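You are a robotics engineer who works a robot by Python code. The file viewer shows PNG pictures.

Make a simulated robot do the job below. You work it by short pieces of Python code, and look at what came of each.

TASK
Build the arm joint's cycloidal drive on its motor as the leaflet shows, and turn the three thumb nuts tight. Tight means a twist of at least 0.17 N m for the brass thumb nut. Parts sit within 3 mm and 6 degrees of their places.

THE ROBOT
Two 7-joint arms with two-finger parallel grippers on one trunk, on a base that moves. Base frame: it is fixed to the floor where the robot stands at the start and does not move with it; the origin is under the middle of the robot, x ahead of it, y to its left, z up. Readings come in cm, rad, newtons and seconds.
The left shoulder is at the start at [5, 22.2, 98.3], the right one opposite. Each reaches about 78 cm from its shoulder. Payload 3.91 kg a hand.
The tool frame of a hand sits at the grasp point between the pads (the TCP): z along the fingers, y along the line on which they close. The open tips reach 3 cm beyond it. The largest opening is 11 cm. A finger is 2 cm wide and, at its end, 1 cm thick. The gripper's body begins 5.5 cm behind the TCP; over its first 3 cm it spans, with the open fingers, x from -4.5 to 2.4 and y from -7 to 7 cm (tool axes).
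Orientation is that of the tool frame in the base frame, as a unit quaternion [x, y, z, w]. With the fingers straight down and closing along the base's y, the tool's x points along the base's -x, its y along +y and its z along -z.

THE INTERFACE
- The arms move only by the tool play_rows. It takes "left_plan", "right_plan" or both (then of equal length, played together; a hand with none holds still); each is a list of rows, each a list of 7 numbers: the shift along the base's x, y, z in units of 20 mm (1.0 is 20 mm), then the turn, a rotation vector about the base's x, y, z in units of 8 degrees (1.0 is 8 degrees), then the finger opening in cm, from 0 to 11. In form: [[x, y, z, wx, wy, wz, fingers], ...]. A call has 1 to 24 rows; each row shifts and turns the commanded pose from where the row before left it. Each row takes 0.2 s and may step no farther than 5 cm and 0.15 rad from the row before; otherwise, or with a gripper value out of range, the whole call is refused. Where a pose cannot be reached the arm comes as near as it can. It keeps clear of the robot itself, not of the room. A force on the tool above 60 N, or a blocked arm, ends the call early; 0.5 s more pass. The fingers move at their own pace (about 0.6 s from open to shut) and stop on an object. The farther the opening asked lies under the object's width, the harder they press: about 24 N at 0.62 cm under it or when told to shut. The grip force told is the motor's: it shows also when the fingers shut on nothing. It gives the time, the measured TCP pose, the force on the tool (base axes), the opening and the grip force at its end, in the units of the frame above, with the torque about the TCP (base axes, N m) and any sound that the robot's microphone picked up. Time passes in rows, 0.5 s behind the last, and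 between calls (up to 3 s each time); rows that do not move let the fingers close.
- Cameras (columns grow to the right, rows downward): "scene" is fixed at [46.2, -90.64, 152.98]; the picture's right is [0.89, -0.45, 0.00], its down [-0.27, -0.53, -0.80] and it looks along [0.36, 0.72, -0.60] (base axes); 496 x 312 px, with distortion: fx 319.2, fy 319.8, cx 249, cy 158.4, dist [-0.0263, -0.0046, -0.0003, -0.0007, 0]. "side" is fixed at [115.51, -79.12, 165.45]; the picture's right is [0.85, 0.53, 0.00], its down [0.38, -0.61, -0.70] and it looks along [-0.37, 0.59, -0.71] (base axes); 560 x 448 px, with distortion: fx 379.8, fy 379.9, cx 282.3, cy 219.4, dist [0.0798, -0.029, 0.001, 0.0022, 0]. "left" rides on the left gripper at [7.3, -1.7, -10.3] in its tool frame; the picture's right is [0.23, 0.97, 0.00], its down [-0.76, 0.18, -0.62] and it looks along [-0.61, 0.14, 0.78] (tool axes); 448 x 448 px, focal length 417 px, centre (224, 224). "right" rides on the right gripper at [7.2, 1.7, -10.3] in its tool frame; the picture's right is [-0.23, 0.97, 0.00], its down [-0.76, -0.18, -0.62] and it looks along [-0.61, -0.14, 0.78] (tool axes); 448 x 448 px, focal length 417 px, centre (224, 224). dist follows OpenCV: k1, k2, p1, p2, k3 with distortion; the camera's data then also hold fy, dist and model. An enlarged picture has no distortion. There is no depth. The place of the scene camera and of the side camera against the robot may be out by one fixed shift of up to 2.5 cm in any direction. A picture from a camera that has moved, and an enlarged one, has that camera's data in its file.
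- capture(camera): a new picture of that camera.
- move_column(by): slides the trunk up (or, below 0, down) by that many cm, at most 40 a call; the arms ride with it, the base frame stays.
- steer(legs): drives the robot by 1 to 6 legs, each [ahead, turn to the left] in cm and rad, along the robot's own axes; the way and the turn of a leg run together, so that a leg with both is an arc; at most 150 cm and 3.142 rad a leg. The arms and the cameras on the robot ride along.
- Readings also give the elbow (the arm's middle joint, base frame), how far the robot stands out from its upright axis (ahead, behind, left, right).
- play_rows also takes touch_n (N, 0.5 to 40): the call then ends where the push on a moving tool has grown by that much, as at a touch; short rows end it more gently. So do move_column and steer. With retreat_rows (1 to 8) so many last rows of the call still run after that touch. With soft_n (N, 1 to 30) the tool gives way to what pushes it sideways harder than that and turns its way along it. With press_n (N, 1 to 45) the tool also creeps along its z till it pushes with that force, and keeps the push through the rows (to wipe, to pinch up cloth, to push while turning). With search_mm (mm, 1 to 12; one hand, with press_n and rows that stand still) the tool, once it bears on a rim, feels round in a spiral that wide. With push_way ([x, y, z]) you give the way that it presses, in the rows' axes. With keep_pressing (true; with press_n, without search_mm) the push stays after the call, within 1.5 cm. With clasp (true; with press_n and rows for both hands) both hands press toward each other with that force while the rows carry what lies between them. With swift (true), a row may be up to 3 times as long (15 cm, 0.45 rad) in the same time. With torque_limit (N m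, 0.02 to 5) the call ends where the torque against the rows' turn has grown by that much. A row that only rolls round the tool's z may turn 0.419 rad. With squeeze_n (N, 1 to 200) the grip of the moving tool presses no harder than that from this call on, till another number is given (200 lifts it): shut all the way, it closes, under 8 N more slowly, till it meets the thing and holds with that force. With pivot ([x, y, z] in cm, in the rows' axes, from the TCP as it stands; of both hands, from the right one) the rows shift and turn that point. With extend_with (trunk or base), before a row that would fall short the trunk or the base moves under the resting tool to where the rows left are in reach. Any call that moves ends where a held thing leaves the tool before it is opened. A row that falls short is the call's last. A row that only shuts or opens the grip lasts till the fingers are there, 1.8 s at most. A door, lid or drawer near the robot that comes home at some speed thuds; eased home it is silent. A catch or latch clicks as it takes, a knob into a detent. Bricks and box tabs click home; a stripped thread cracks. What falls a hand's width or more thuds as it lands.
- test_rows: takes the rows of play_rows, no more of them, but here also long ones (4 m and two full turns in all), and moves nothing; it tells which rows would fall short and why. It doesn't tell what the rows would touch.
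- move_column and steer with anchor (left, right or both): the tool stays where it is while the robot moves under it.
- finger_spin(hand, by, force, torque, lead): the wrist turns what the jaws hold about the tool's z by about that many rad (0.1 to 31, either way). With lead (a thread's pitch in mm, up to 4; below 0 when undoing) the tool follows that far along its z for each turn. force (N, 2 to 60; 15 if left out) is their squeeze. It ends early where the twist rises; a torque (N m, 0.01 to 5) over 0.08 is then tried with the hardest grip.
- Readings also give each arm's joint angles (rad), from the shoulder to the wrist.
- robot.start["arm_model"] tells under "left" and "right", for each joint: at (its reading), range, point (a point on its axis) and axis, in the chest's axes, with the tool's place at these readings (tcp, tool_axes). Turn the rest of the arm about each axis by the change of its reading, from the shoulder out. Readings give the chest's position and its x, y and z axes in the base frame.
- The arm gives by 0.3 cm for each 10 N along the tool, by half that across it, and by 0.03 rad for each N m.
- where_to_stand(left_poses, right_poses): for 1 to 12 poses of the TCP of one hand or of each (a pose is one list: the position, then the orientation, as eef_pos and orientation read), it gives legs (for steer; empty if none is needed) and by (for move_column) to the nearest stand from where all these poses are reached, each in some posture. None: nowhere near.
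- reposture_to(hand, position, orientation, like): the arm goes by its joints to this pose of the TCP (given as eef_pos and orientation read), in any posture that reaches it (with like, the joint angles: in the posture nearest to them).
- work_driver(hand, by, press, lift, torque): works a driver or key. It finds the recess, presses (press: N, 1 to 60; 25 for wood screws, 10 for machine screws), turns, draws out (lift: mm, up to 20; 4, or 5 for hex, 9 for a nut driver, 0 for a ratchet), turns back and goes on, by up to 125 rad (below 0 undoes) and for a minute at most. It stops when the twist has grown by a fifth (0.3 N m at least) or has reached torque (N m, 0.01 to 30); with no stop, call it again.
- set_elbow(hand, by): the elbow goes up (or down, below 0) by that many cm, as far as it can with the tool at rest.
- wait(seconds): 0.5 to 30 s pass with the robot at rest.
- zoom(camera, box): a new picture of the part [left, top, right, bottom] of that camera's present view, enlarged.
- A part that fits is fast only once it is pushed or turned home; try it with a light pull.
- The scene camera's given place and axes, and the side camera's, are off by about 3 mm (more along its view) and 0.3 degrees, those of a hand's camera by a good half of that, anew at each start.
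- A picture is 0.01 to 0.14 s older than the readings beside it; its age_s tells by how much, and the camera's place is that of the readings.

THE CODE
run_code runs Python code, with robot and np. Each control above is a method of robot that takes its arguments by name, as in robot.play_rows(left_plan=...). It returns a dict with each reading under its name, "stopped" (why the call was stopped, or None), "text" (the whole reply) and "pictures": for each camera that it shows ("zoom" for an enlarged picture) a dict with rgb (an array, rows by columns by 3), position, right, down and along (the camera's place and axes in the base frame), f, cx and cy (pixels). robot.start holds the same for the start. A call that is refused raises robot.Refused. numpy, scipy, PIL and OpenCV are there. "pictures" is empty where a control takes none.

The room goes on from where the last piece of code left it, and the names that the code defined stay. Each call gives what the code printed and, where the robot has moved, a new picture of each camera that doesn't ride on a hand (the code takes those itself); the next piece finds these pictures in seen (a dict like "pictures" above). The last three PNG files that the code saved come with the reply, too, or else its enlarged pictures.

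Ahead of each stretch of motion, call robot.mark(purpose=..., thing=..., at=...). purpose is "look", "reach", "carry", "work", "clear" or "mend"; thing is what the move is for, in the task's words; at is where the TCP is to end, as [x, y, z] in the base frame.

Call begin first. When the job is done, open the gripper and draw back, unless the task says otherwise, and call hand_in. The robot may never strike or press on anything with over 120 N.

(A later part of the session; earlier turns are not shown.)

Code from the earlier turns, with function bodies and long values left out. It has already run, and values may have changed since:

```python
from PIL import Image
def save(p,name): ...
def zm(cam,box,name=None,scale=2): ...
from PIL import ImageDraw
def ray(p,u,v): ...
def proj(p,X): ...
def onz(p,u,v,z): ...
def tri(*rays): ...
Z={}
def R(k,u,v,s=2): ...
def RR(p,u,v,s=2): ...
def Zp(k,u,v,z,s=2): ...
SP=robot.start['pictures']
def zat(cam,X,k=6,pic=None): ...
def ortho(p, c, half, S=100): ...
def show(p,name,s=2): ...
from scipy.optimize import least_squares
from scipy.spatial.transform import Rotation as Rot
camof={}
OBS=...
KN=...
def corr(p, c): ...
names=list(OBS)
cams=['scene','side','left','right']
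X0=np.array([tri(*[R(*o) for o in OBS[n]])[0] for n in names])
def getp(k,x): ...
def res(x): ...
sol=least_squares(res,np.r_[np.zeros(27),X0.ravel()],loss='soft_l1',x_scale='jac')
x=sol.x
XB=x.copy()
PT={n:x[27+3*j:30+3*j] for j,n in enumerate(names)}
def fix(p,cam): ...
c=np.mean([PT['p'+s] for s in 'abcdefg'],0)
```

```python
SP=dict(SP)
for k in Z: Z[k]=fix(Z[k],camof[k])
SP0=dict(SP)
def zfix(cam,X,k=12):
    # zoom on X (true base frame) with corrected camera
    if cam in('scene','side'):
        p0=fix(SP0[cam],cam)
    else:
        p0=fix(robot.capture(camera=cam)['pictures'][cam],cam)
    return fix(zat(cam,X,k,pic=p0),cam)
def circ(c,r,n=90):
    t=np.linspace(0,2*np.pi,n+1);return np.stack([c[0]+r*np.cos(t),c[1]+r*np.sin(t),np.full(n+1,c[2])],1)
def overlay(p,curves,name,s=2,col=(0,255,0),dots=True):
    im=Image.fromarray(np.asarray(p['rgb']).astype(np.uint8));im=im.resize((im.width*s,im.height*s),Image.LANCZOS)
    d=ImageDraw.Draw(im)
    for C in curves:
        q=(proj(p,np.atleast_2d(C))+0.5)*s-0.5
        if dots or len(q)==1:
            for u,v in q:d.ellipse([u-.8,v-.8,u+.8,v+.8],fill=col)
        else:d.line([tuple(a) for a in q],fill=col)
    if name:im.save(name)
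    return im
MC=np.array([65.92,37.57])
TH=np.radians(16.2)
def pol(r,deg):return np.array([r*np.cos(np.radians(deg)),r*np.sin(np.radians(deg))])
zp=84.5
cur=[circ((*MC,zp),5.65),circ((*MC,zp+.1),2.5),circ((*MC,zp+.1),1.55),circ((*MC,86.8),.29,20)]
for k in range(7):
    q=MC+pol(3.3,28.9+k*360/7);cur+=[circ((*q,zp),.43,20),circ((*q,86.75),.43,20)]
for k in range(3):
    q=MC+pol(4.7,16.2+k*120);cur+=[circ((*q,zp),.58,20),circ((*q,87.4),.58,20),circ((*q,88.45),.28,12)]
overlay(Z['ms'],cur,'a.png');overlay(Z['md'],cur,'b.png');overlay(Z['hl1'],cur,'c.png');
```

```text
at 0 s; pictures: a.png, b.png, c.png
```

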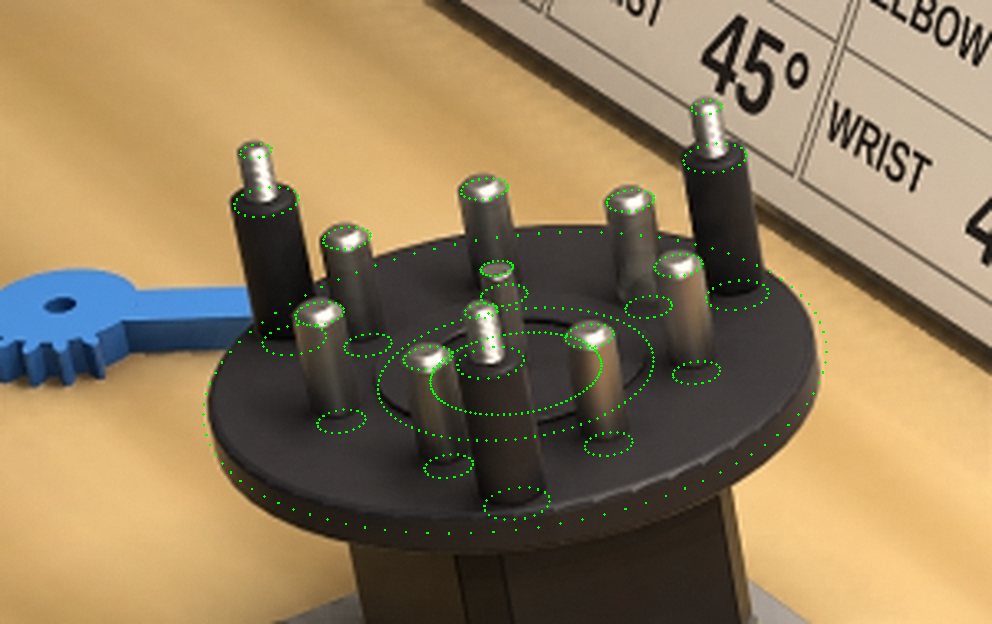

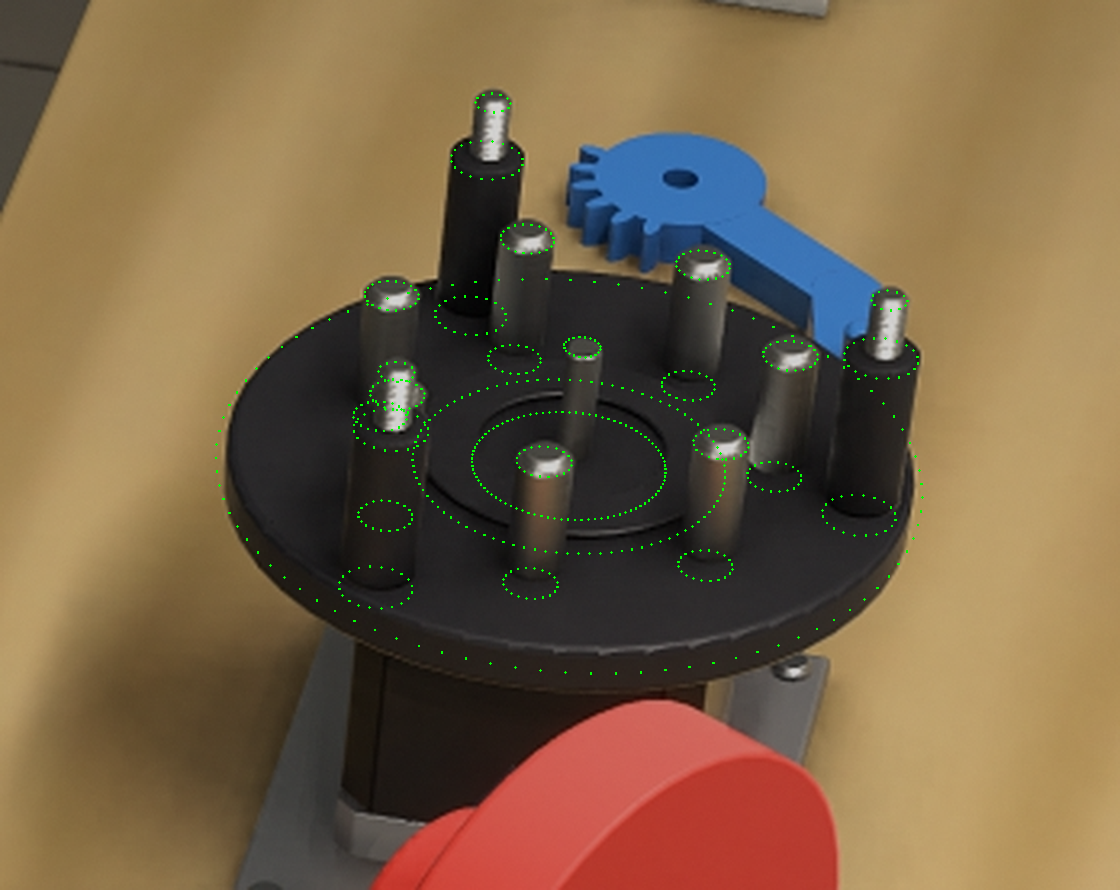

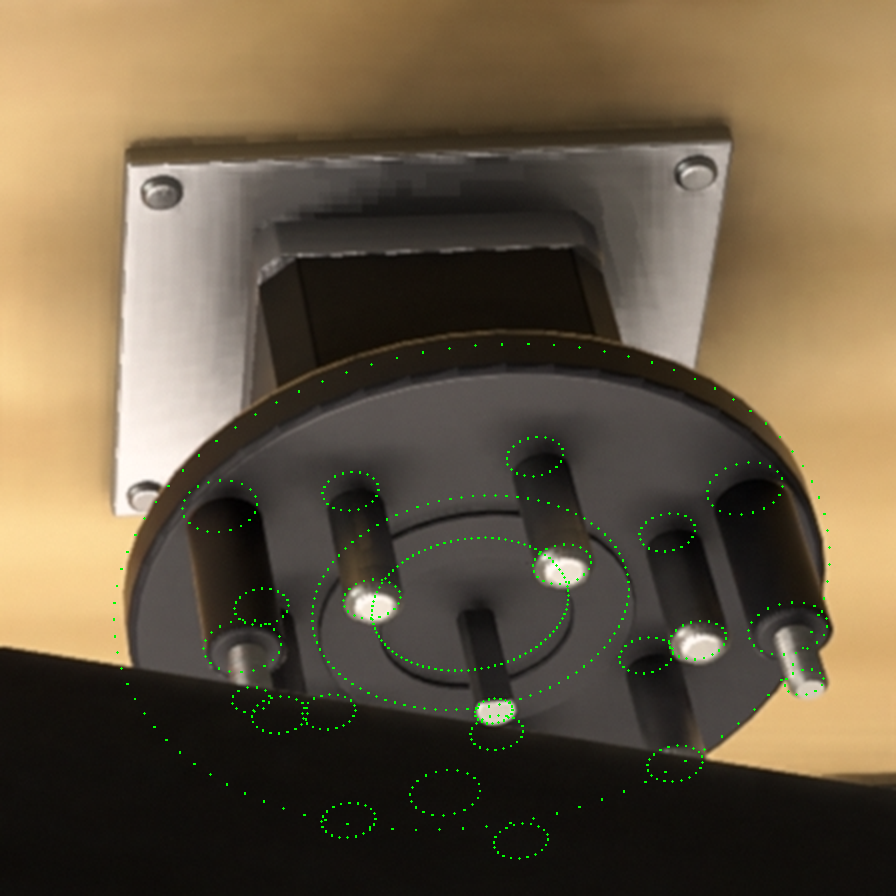

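```python
def grid(im,half,S,step=0.5):
    im=Image.fromarray(im);d=ImageDraw.Draw(im);n=im.width
    k=int(half/step)
    for i in range(-k,k+1):
        for j in range(-k,k+1):
            u=n/2+i*step*S-.5;v=n/2+j*step*S-.5
            r=2 if(i==0 and j==0) else 1
            d.ellipse([u-r,v-r,u+r,v+r],fill=(0,255,255))
    return np.asarray(im)
r=PT['red']
Z['red_s']=zfix('scene',r);Z['red_l']=zfix('left',r,6)
bl=onz(Z['s6'],407/2,291/2,78.7);print('blue',bl)
Z['blue_s']=zfix('scene',bl)
Image.fromarray(np.hstack([grid(ortho(Z['red_s'],r,4,70),4,70),grid(ortho(Z['red_l'],r,4,70),4,70),grid(ortho(Z['blue_s'],bl,4,70),4,70)])).save('a.png')
bC=onz(Z['d5'],526/2,753/2,78.6);print('bC',bC)
yel=onz(Z['s3'],676/2,119/2,78.9);print('yel',yel)
ims=[grid(ortho(zfix('side',X),X,2,100),2,100) for X in(PT['bA'],PT['bB'],bC,yel)]
ims2=[grid(ortho(zfix(c,X),X,2,100),2,100) for c,X in(('scene',PT['bA']),('scene',PT['bB']),('side',PT['nut2']),('scene',yel))]
Image.fromarray(np.vstack([np.hstack(ims),np.hstack(ims2)])).save('b.png')
fl=onz(Z['d5'],431/2,293/2,80.3);print(fl)
Z['fl_d']=zfix('side',fl);Z['fl_s']=zfix('scene',fl)
a=overlay(Z['fl_d'],[fl],None);b=overlay(Z['fl_s'],[fl],None)
im=Image.new('RGB',(1400,620));im.paste(a.crop((210,140,910,760)),(0,0));im.paste(b.crop((150,0,850,620)),(700,0));im.save('c.png')
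```

```text
blue [102.853  47.731  78.7  ]
bC [106.984  41.455  78.6  ]
yel [115.786 -16.117  78.9  ]
[97.665 61.529 80.3  ]
at 0 s; pictures: a.png, b.png, c.png
```

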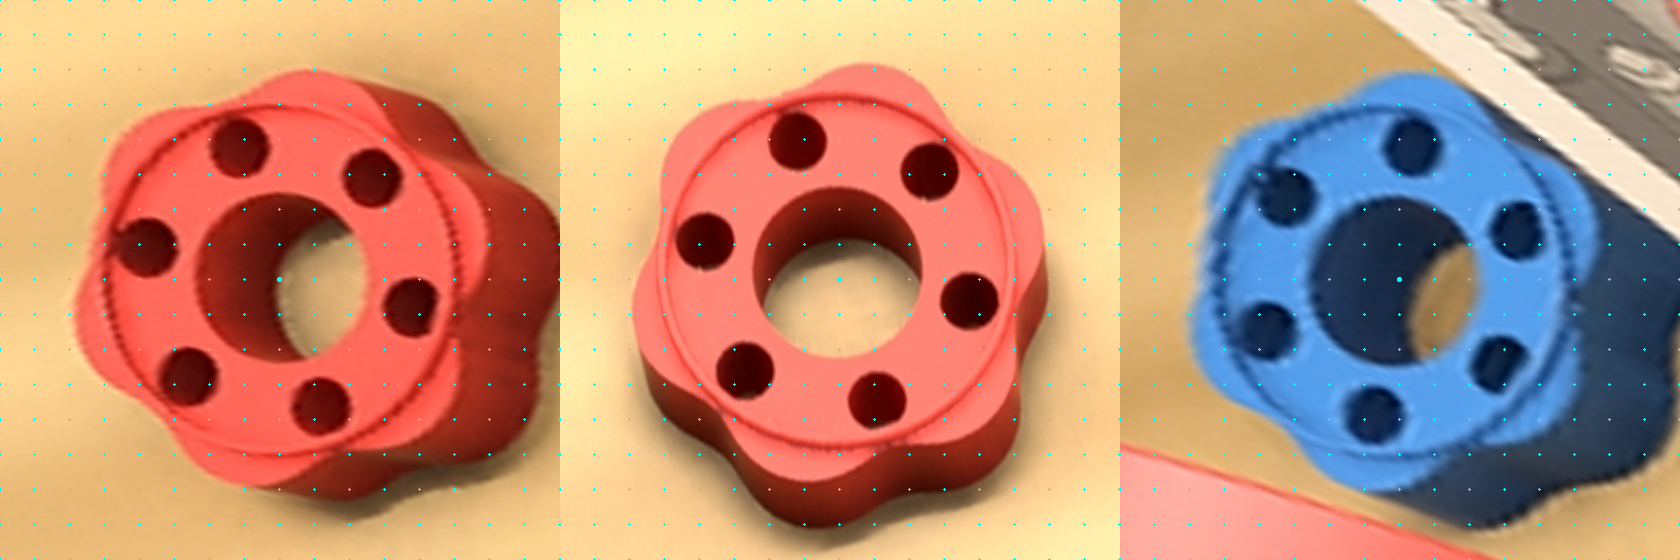

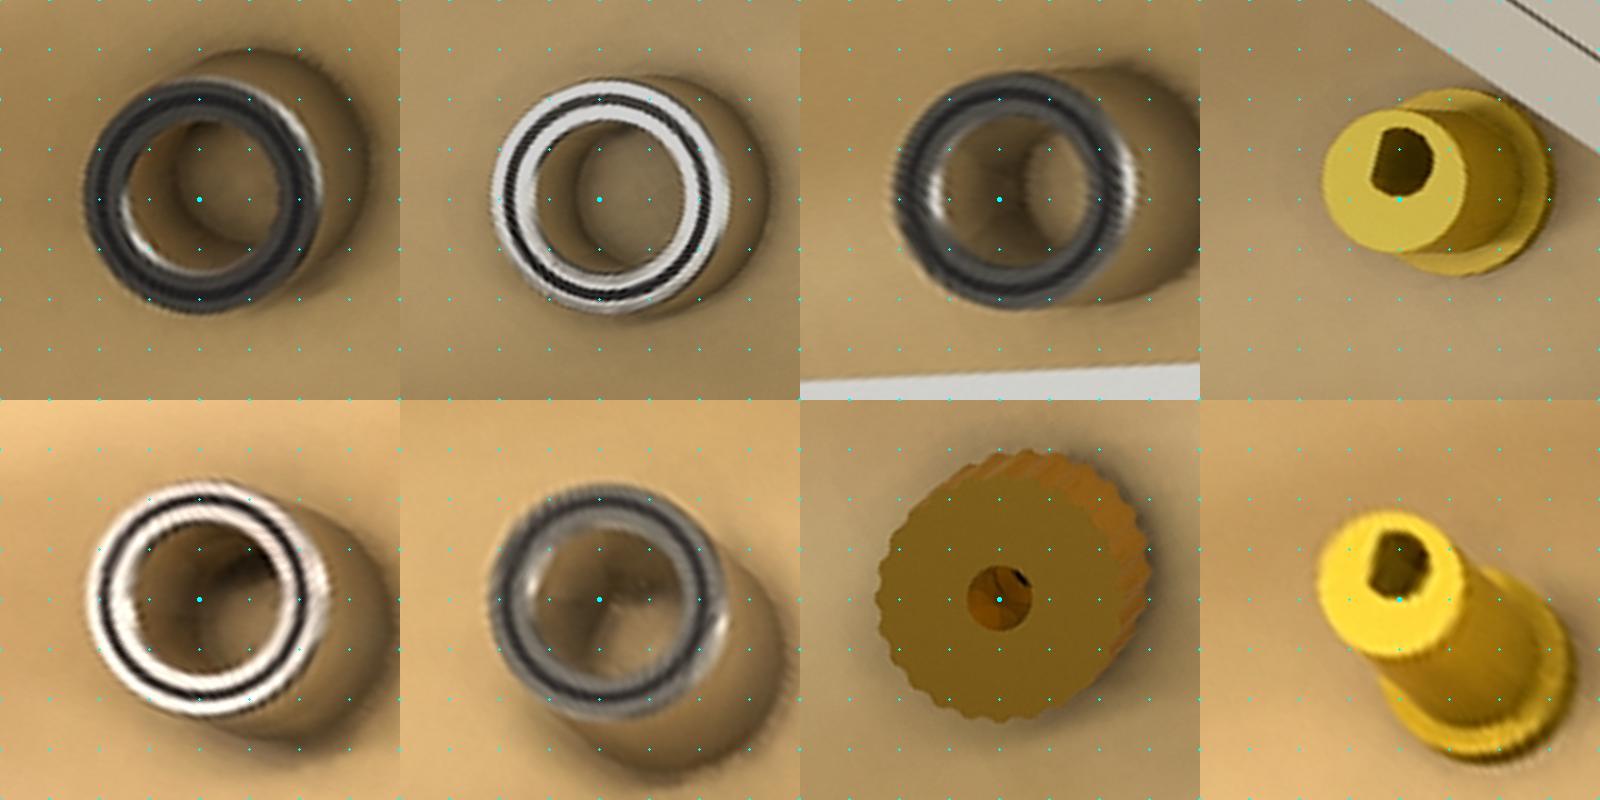

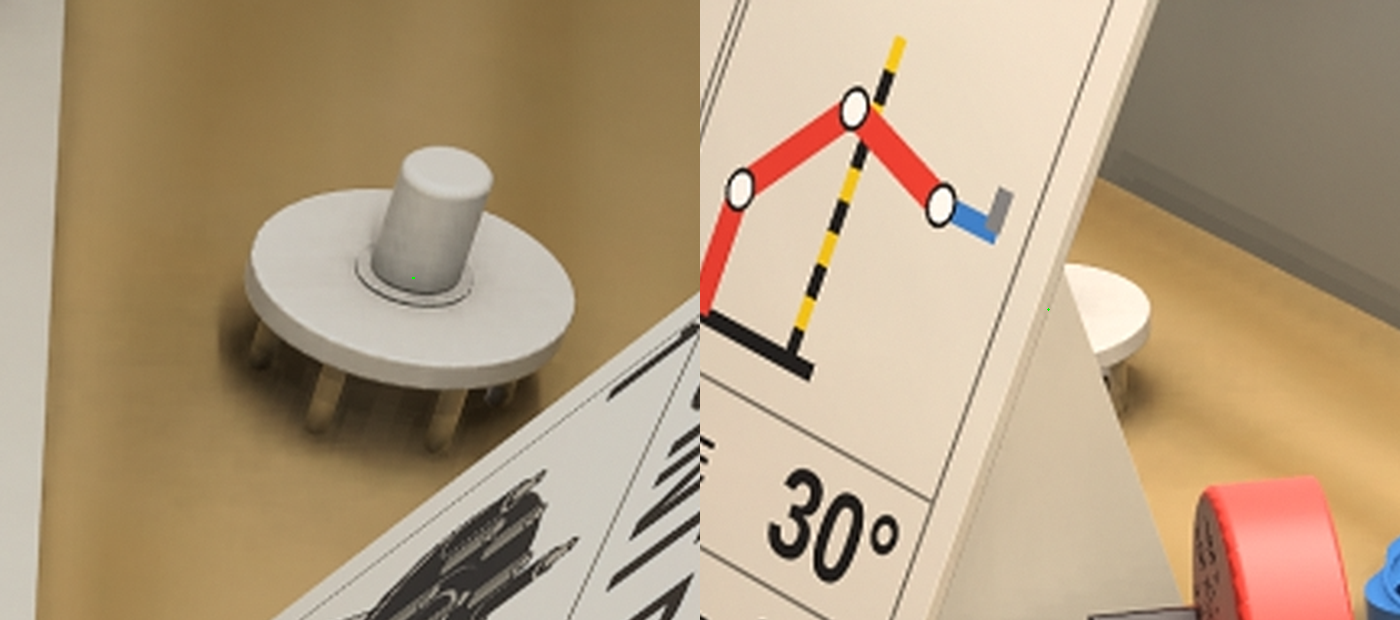

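```python
def onplane(p,u,v,ax,val,s=2):
    o,d=ray(p,(u+.5)/s-.5,(v+.5)/s-.5);return o+d*(val-o[ax])/d[ax]
nT=np.array([np.cos(TH),np.sin(TH),0]);tT=np.array([-np.sin(TH),np.cos(TH),0])
RT=np.stack([nT,tT,[0,0,1.]],1)
def T(X):return np.asarray(X)@RT      # base -> table coords (a,b,z)
def B(X):return RT@np.asarray(X,float) # table -> base
print('left knee inner',tri(R('r1',618,640),R('r3',165,546)))
for y in(-16,-19,-22):
    print(y,'hip',onplane(Z['r1'],310,542,1,y),'knee',onplane(Z['r1'],507,742,1,y),'wheel',onplane(Z['r1'],420,810,1,y))
print('pelvis front corners',[onplane(Z['r1'],u,v,2,80) for u,v in((372,492),(497,410),(290,460))])
print('chest front',onplane(Z['r1'],468,318,1,0))
print('bench leg feet',T(onplane(Z['r3'],290,405,2,0)),T(onplane(Z['h0left'],862,125,2,0)),T(onplane(Z['h0right'],338,228,2,0)),T(onplane(Z['h0left'],52,163,2,0)))
Z['k1']=zfix('side',[88,57,95],3);show(Z['k1'],'a.png')
Z['k2']=zfix('scene',[88,57,92],4);show(Z['k2'],'b.png')
Z['k3']=zfix('scene',[85,0,92],3);show(Z['k3'],'c.png')
```

```text
left knee inner (array([16.287,  7.579, 39.887]), [0.2518828536343978, 0.25188285363439045])
-16 hip [-15.036 -16.     63.125] knee [ 15.211 -16.     38.768] wheel [-18.337 -16.     -1.631]
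-19 hip [ -8.906 -19.     68.008] knee [ 19.918 -19.     44.797] wheel [-12.052 -19.      6.299]
-22 hip [ -2.776 -22.     72.891] knee [ 24.624 -22.     50.826] wheel [ -5.767 -22.     14.23 ]
pelvis front corners [array([  4.912, -15.971,  80.   ]), array([ 5.249,  5.143, 80.   ]), array([ -9.096, -16.921,  80.   ])]
chest front [11.086  0.    97.764]
bench leg feet [69.255 65.744  0.   ] [69.431 65.767  0.   ] [ 69.302 -56.446   0.   ] [ 69.011 -57.032   0.   ]
at 0 s; pictures: a.png, b.png, c.png
```

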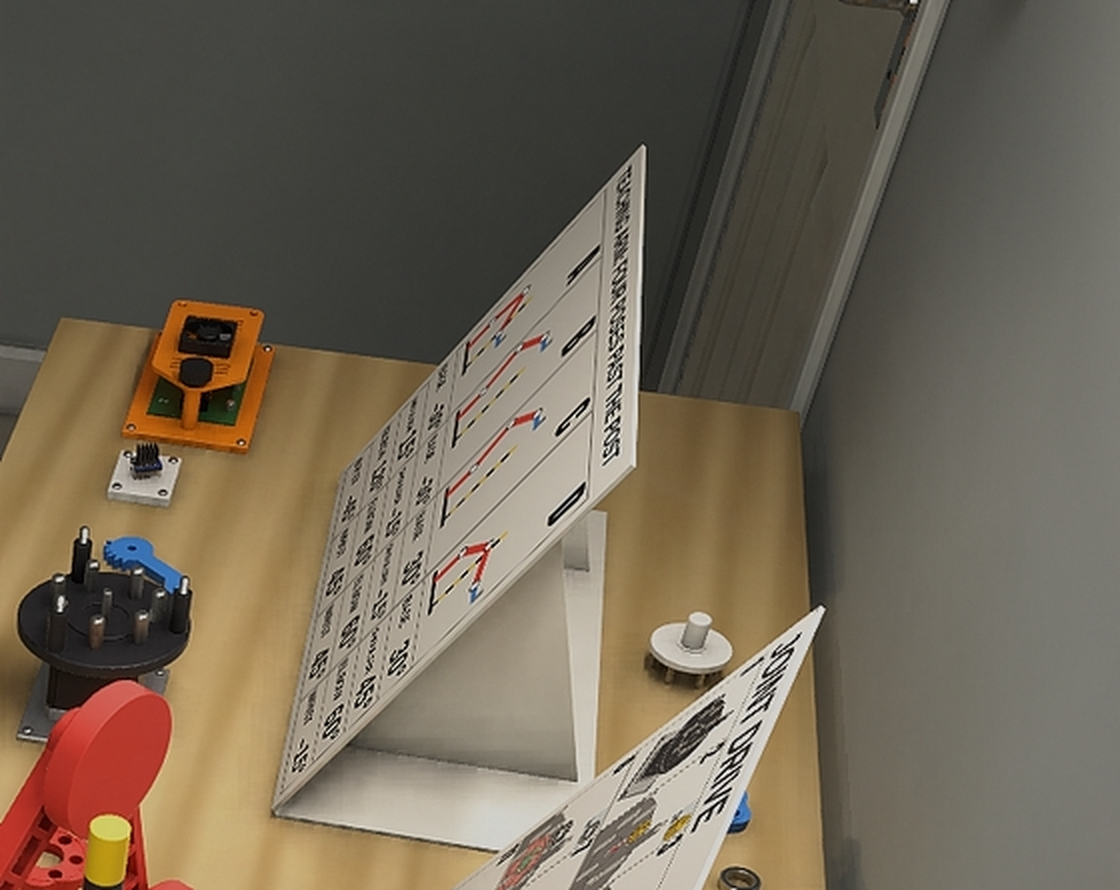

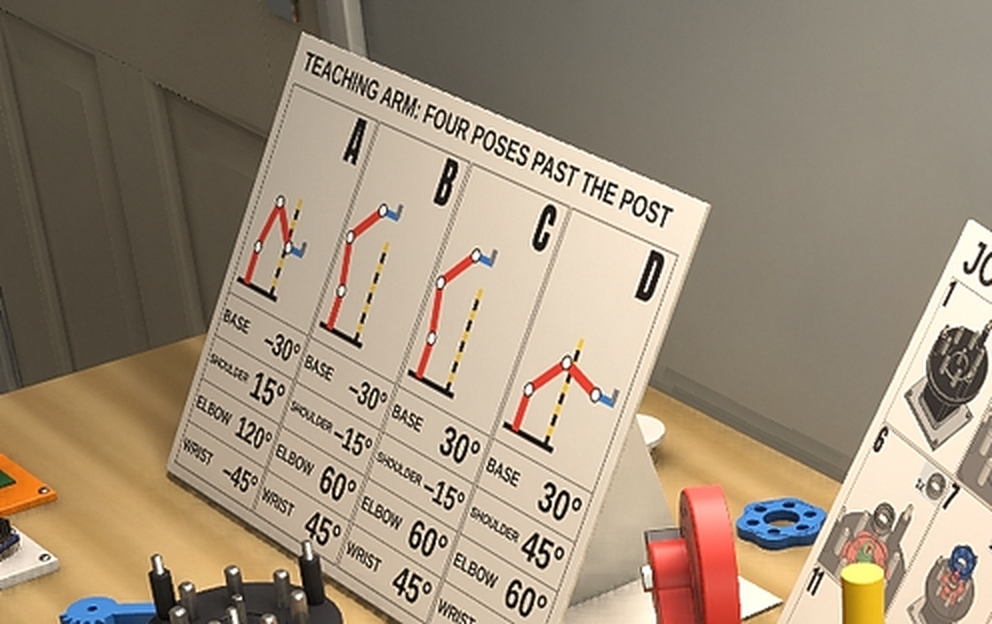

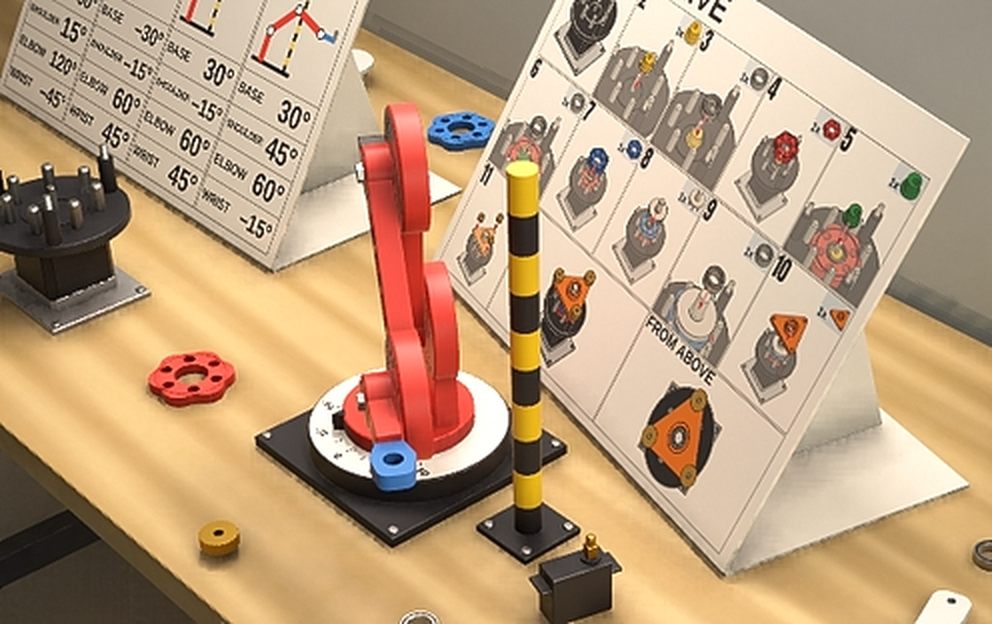

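```python
def t2(*o):
    X,e=tri(*[R(*a) for a in o]);return X,e[0]
OB={}
for n,o in dict(P_TL=(('k1',641,146),('k2',303,32)),P_TR=(('k1',631,466),('k2',709,204)),P_BL=(('k1',341,474),('k2',167,470)),P_BR=(('k1',273,812),('k3',272,268)),
  J_TL=(('d5',690,214),('k2',969,220)),J_TR=(('d4',384,755),('k3',969,140)),J_BR=(('d2',612,582),('k3',724,574)),J_foot=(('d2',1061,775),('k3',969,483)),
  post=(('k3',521,169),('k1',109,824)),tip=(('k3',393,459),('d2',235,129)),G_BL=(('s3',722,277),('d3',1017,245))).items():
    X,e=t2(*o);OB[n]=X;print(n,X,T(X),round(e,2))
print('toy top',T(t2(('k3',400,105),('k1',140,690))[0]))
print('P foot',T(onplane(Z['k3'],461,190,2,78)),T(onplane(Z['k1'],606,512,2,78)))
print('J foot2',T(onplane(Z['d4'],661,545,2,78)))
print('back edge',T(onplane(Z['k1'],800,412,2,77.9)),T(onplane(Z['k1'],828,880,2,77.9)),T(onplane(Z['k2'],650,384,2,77.9)))
print('front edge',T(onplane(Z['k1'],62,319,2,77.9)),T(onplane(Z['hl2'],0,132,2,77.9)),T(onplane(Z['hl2'],895,98,2,77.9)),T(onplane(Z['hr1'],0,517,2,77.9)),T(onplane(Z['d3'],0,600,2,77.9)))
print('edge underside',T(onplane(Z['hl2'],448,63,2,75)))
for n,X in dict(motor=(*MC,85),red=PT['red'],bA=PT['bA'],bB=PT['bB'],bC=bC,blue=bl,yel=yel,green=PT['green'],fl=fl,n1=PT['nut1'],n2=PT['nut2'],n3=PT['nut3']).items():print(n,T(X))
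Z['k4']=zfix('scene',[118,-35,88],2.5);show(Z['k4'],'a.png')
Z['k5']=zfix('side',[115,-28,88],2.5);show(Z['k5'],'b.png')
```

```text
P_TL [ 82.82   77.406 104.491] [101.127  51.226 104.491] 0.07
P_TR [ 94.867  37.148 104.454] [101.465   9.206 104.454] 0.04
P_BL [68.435 73.383 78.335] [86.191 51.376 78.335] 0.03
P_BR [80.549 32.926 78.463] [86.537  9.146 78.463] 0.03
J_TL [106.912  29.183 104.291] [110.808  -1.803 104.291] 0.01
J_TR [108.927 -13.111 104.313] [100.944 -42.98  104.313] 0.03
J_BR [ 93.954 -13.705  78.112] [ 86.4   -39.373  78.112] 0.01
J_foot [112.941 -12.972  78.258] [104.838 -43.967  78.258] 0.05
post [ 84.85   -4.338 103.993] [ 80.27  -27.838 103.993] 0.07
tip [ 73.816 -11.026  91.823] [ 67.809 -31.183  91.823] 0.0
G_BL [110.849 -26.269  78.441] [ 99.119 -56.152  78.441] 0.15
toy top [ 79.892 -17.504 104.157]
P foot [105.77    9.647  78.   ] [105.401  51.805  78.   ]
J foot2 [114.763  -2.9    78.   ]
back edge [119.445  71.18   77.9  ] [119.603  12.21   77.9  ] [119.561  41.333  77.9  ]
front edge [61.357 71.038 77.9  ] [ 61.258 -18.06   77.9  ] [61.321  6.92  77.9  ] [ 61.394 -38.583  77.9  ] [ 61.457 -82.777  77.9  ]
edge underside [61.504 -5.892 75.   ]
motor [73.784 17.687 85.   ]
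red [73.72   0.76  78.701]
bA [ 69.182 -30.711  78.603]
bB [ 99.987 -49.527  78.633]
bC [114.301   9.961  78.6  ]
blue [112.085  17.141  78.7  ]
yel [106.692 -47.78   78.9  ]
green [ 67.608 -39.261  78.924]
fl [110.953  31.838  80.3  ]
n1 [ 64.85  -16.04   79.227]
n2 [ 69.386 -71.578  79.222]
n3 [ 68.686 -80.304  79.252]
at 0 s; pictures: a.png, b.png
```

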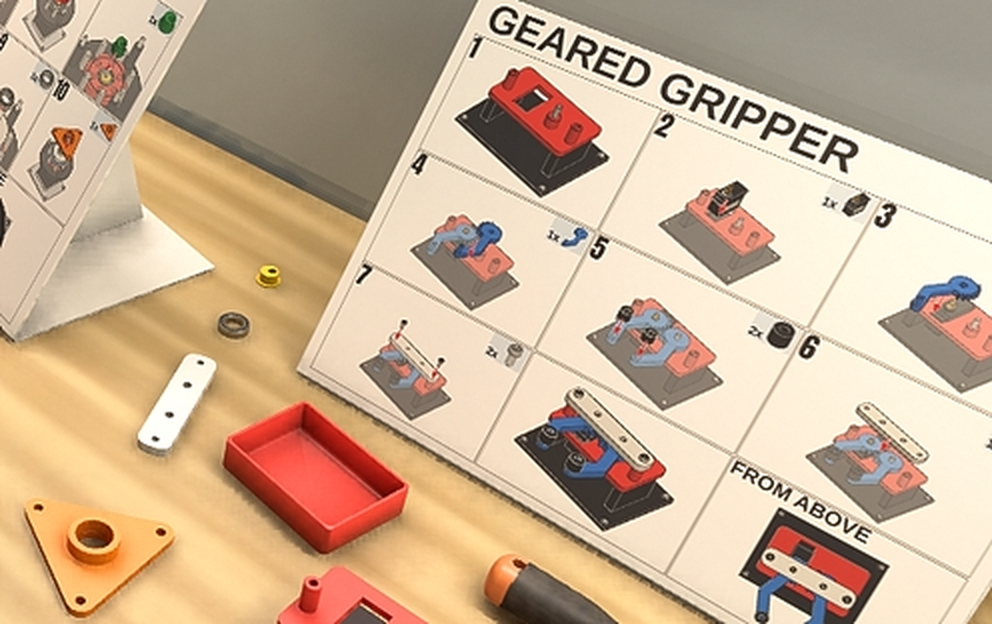

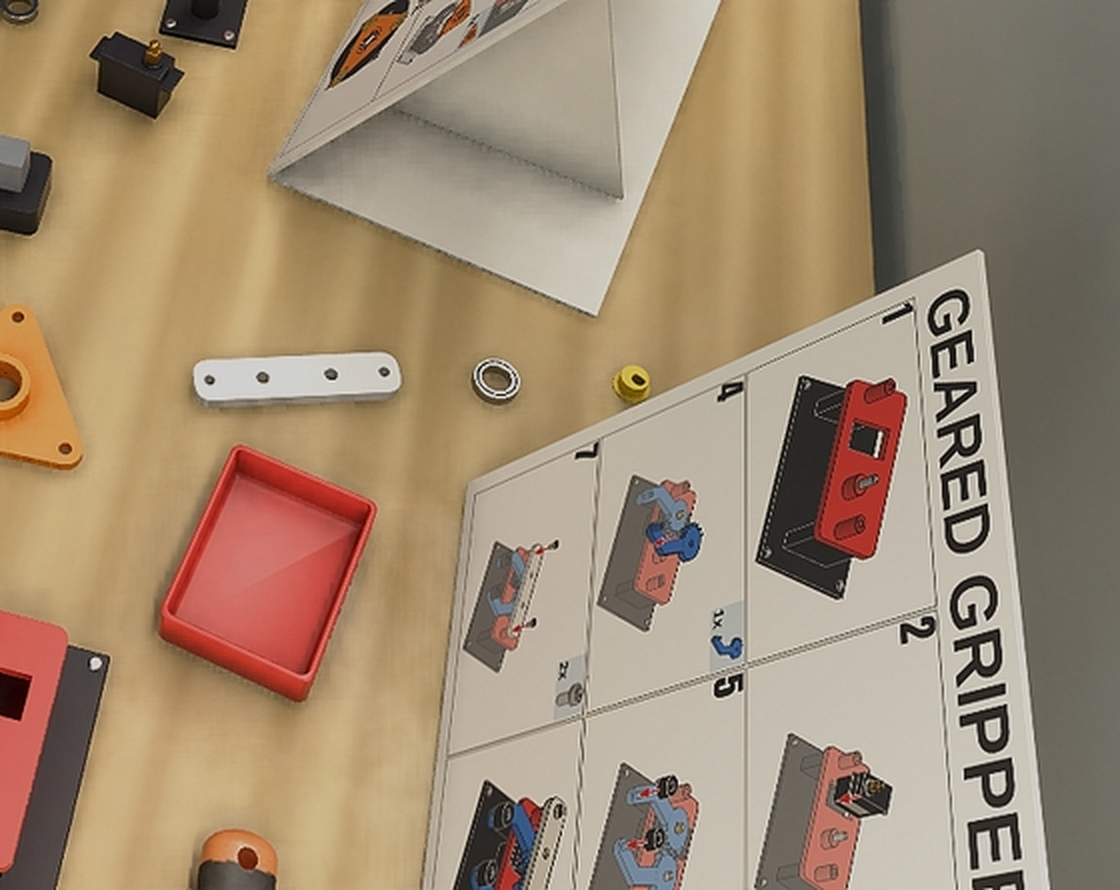

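```python
import time, os
print(os.cpu_count())
AM=robot.start['arm_model']
def rotm(ax,t):
    x,y,z=ax;K=np.array([[0,-z,y],[z,0,-x],[-y,x,0]]);return np.eye(3)+np.sin(t)*K+(1-np.cos(t))*K@K
class Arm:
    def __init__(s,h):
        m=AM[h];s.q0=np.array(m['at']);s.P=np.array(m['point']);s.A=np.array(m['axis']);s.A/=np.linalg.norm(s.A,axis=1)[:,None]
        s.tcp=np.array(m['tcp']);U,_,V=np.linalg.svd(np.array(m['tool_axes']).T);s.R=U@V;s.lim=np.array(m['range'])
    def fk(s,q):
        Rm=np.eye(3);t=np.zeros(3);pts=[];axs=[]
        for i in range(7):
            pts.append(Rm@s.P[i]+t);axs.append(Rm@s.A[i])
            Ri=rotm(s.A[i],q[i]-s.q0[i]);t=t+Rm@(s.P[i]-Ri@s.P[i]);Rm=Rm@Ri
        return Rm@s.tcp+t,Rm@s.R,np.array(pts),np.array(axs)
ARM={h:Arm(h) for h in('left','right')}
for h in ARM:
    p,Rm,pts,ax=ARM[h].fk(np.zeros(7));print(h,p,'\n',Rm,'\n',np.hstack([pts,ax]))
def Rdown(yaw):
    # yaw: direction (deg, base frame) of the tool's -x (camera looks this way)
    return Rot.from_euler('z',yaw,degrees=True).as_matrix()@np.diag([-1.,1,-1])
def quat(Rm):return [float(v) for v in Rot.from_matrix(Rm).as_quat()]
for n,X in dict(yel=(106.7,-47.8,81.2),bC=(114.3,10,81.1),fl=(111,31.8,84)).items():
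    for h in('left','right'):
        r=robot.where_to_stand(**{h+'_poses':[[float(v) for v in B(X)]+quat(Rdown(16.2))]})
        print(n,h,r['text'])
```

```text
2
left [  5.004  22.231 -77.573] 
 [[-1.  0.  0.]
 [ 0.  1. -0.]
 [-0. -0. -1.]] 
 [[  5.     15.78    0.      0.     -1.      0.   ]
 [  5.     22.22    0.      1.      0.      0.   ]
 [  5.     22.223  -8.925  -0.      0.      1.   ]
 [  6.997  22.225 -29.765  -0.     -1.      0.   ]
 [  5.004  22.222 -38.982  -0.      0.      1.   ]
 [  5.001  22.218 -58.573  -0.     -1.      0.   ]
 [  5.002  22.222 -64.073  -0.      0.      1.   ]]
right [  5.001 -22.216 -77.559] 
 [[-1. -0. -0.]
 [-0.  1.  0.]
 [ 0.  0. -1.]] 
 [[  5.    -15.78    0.      0.     -1.      0.   ]
 [  5.    -22.22    0.     -1.      0.     -0.   ]
 [  5.    -22.224  -8.934  -0.     -0.     -1.   ]
 [  7.001 -22.227 -29.767   0.     -1.      0.   ]
 [  5.006 -22.226 -38.978  -0.     -0.     -1.   ]
 [  5.002 -22.224 -58.559   0.     -1.      0.   ]
 [  5.002 -22.224 -64.059  -0.      0.     -1.   ]]
yel left legs: [[0.0, -0.141], [53.03, 0.0], [0.0, -0.906]]
by: -10.0
yel right legs: [[0.0, -0.141], [53.03, 0.0], [0.0, 1.189]]
by: -10.0
bC left legs: [[0.0, 0.321], [47.43, 0.0], [0.0, -0.845]]
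by: -10.0
bC right legs: [[0.0, 0.321], [47.43, 0.0], [0.0, 1.25]]
by: -10.0
fl left legs: [[0.0, 0.464], [50.31, 0.0], [0.0, -0.726]]
by: -10.0
fl right legs: [[0.0, 0.876], [58.58, 0.0], [0.0, 0.171]]
by: -10.0
at 0 s; pictures: scene, side
```

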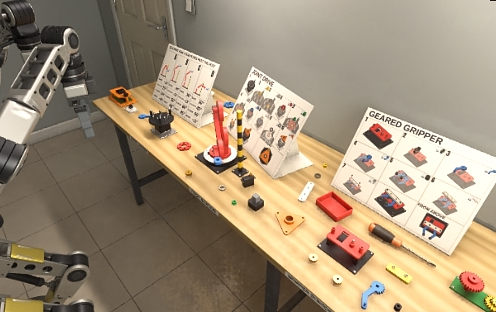

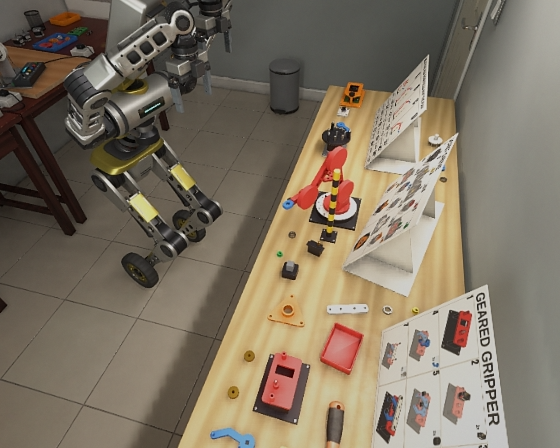

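```python
st=robot.start
def chest(r):return np.array(r['chest position']),np.array(r['chest axes']).T
def box_edges(lo,hi,Rm,t):
    import itertools
    C=np.array(list(itertools.product(*zip(lo,hi))));E=[]
    for i in range(8):
        for j in range(i+1,8):
            if (np.abs(C[i]-C[j])>1e-9).sum()==1:E.append(np.linspace(C[i],C[j],2)@Rm.T+t)
    return E
cp,cR=chest(st)
cur=[]
for h in('left','right'):
    p,Rm,pts,ax=ARM[h].fk(st[h+'_joint angles']);p=p+cp;pts=pts+cp
    cur+=box_edges((-2.6,-7,-12),(2.6,7,-5.5),Rm,p)+box_edges((-4.6,-2,-12),(-2.6,2,-6.5),Rm,p)
    sy=1.7 if h=='right' else -1.7
    cur+=box_edges((5.8,sy-2.2,-13.3),(10,sy+2.2,-9),Rm,p)
    cur+=box_edges((-1,5.5,-5.5),(1,6.5,3),Rm,p)+box_edges((-1,-6.5,-5.5),(1,-5.5,3),Rm,p)
    zf=-ax[4] if h=='left' else ax[4];yf=ax[5];Rf=np.stack([np.cross(yf,zf),yf,zf],1)
    cur+=box_edges((-3.7,-3.7,-22),(3.7,3.7,3.4),Rf,pts[5])
    cur+=[pts[[1,3,5]]]
Z['r5']=zfix('scene',[32,-2,124],3);overlay(Z['r5'],cur,'a.png',dots=False)
Z['r6']=zfix('side',[30,-7,122],3);overlay(Z['r6'],cur,'b.png',dots=False)
Z['r7']=zfix('scene',[10,-5,55],3);show(Z['r7'],'c.png')
```

```text
at 0 s; pictures: a.png, b.png, c.png
```

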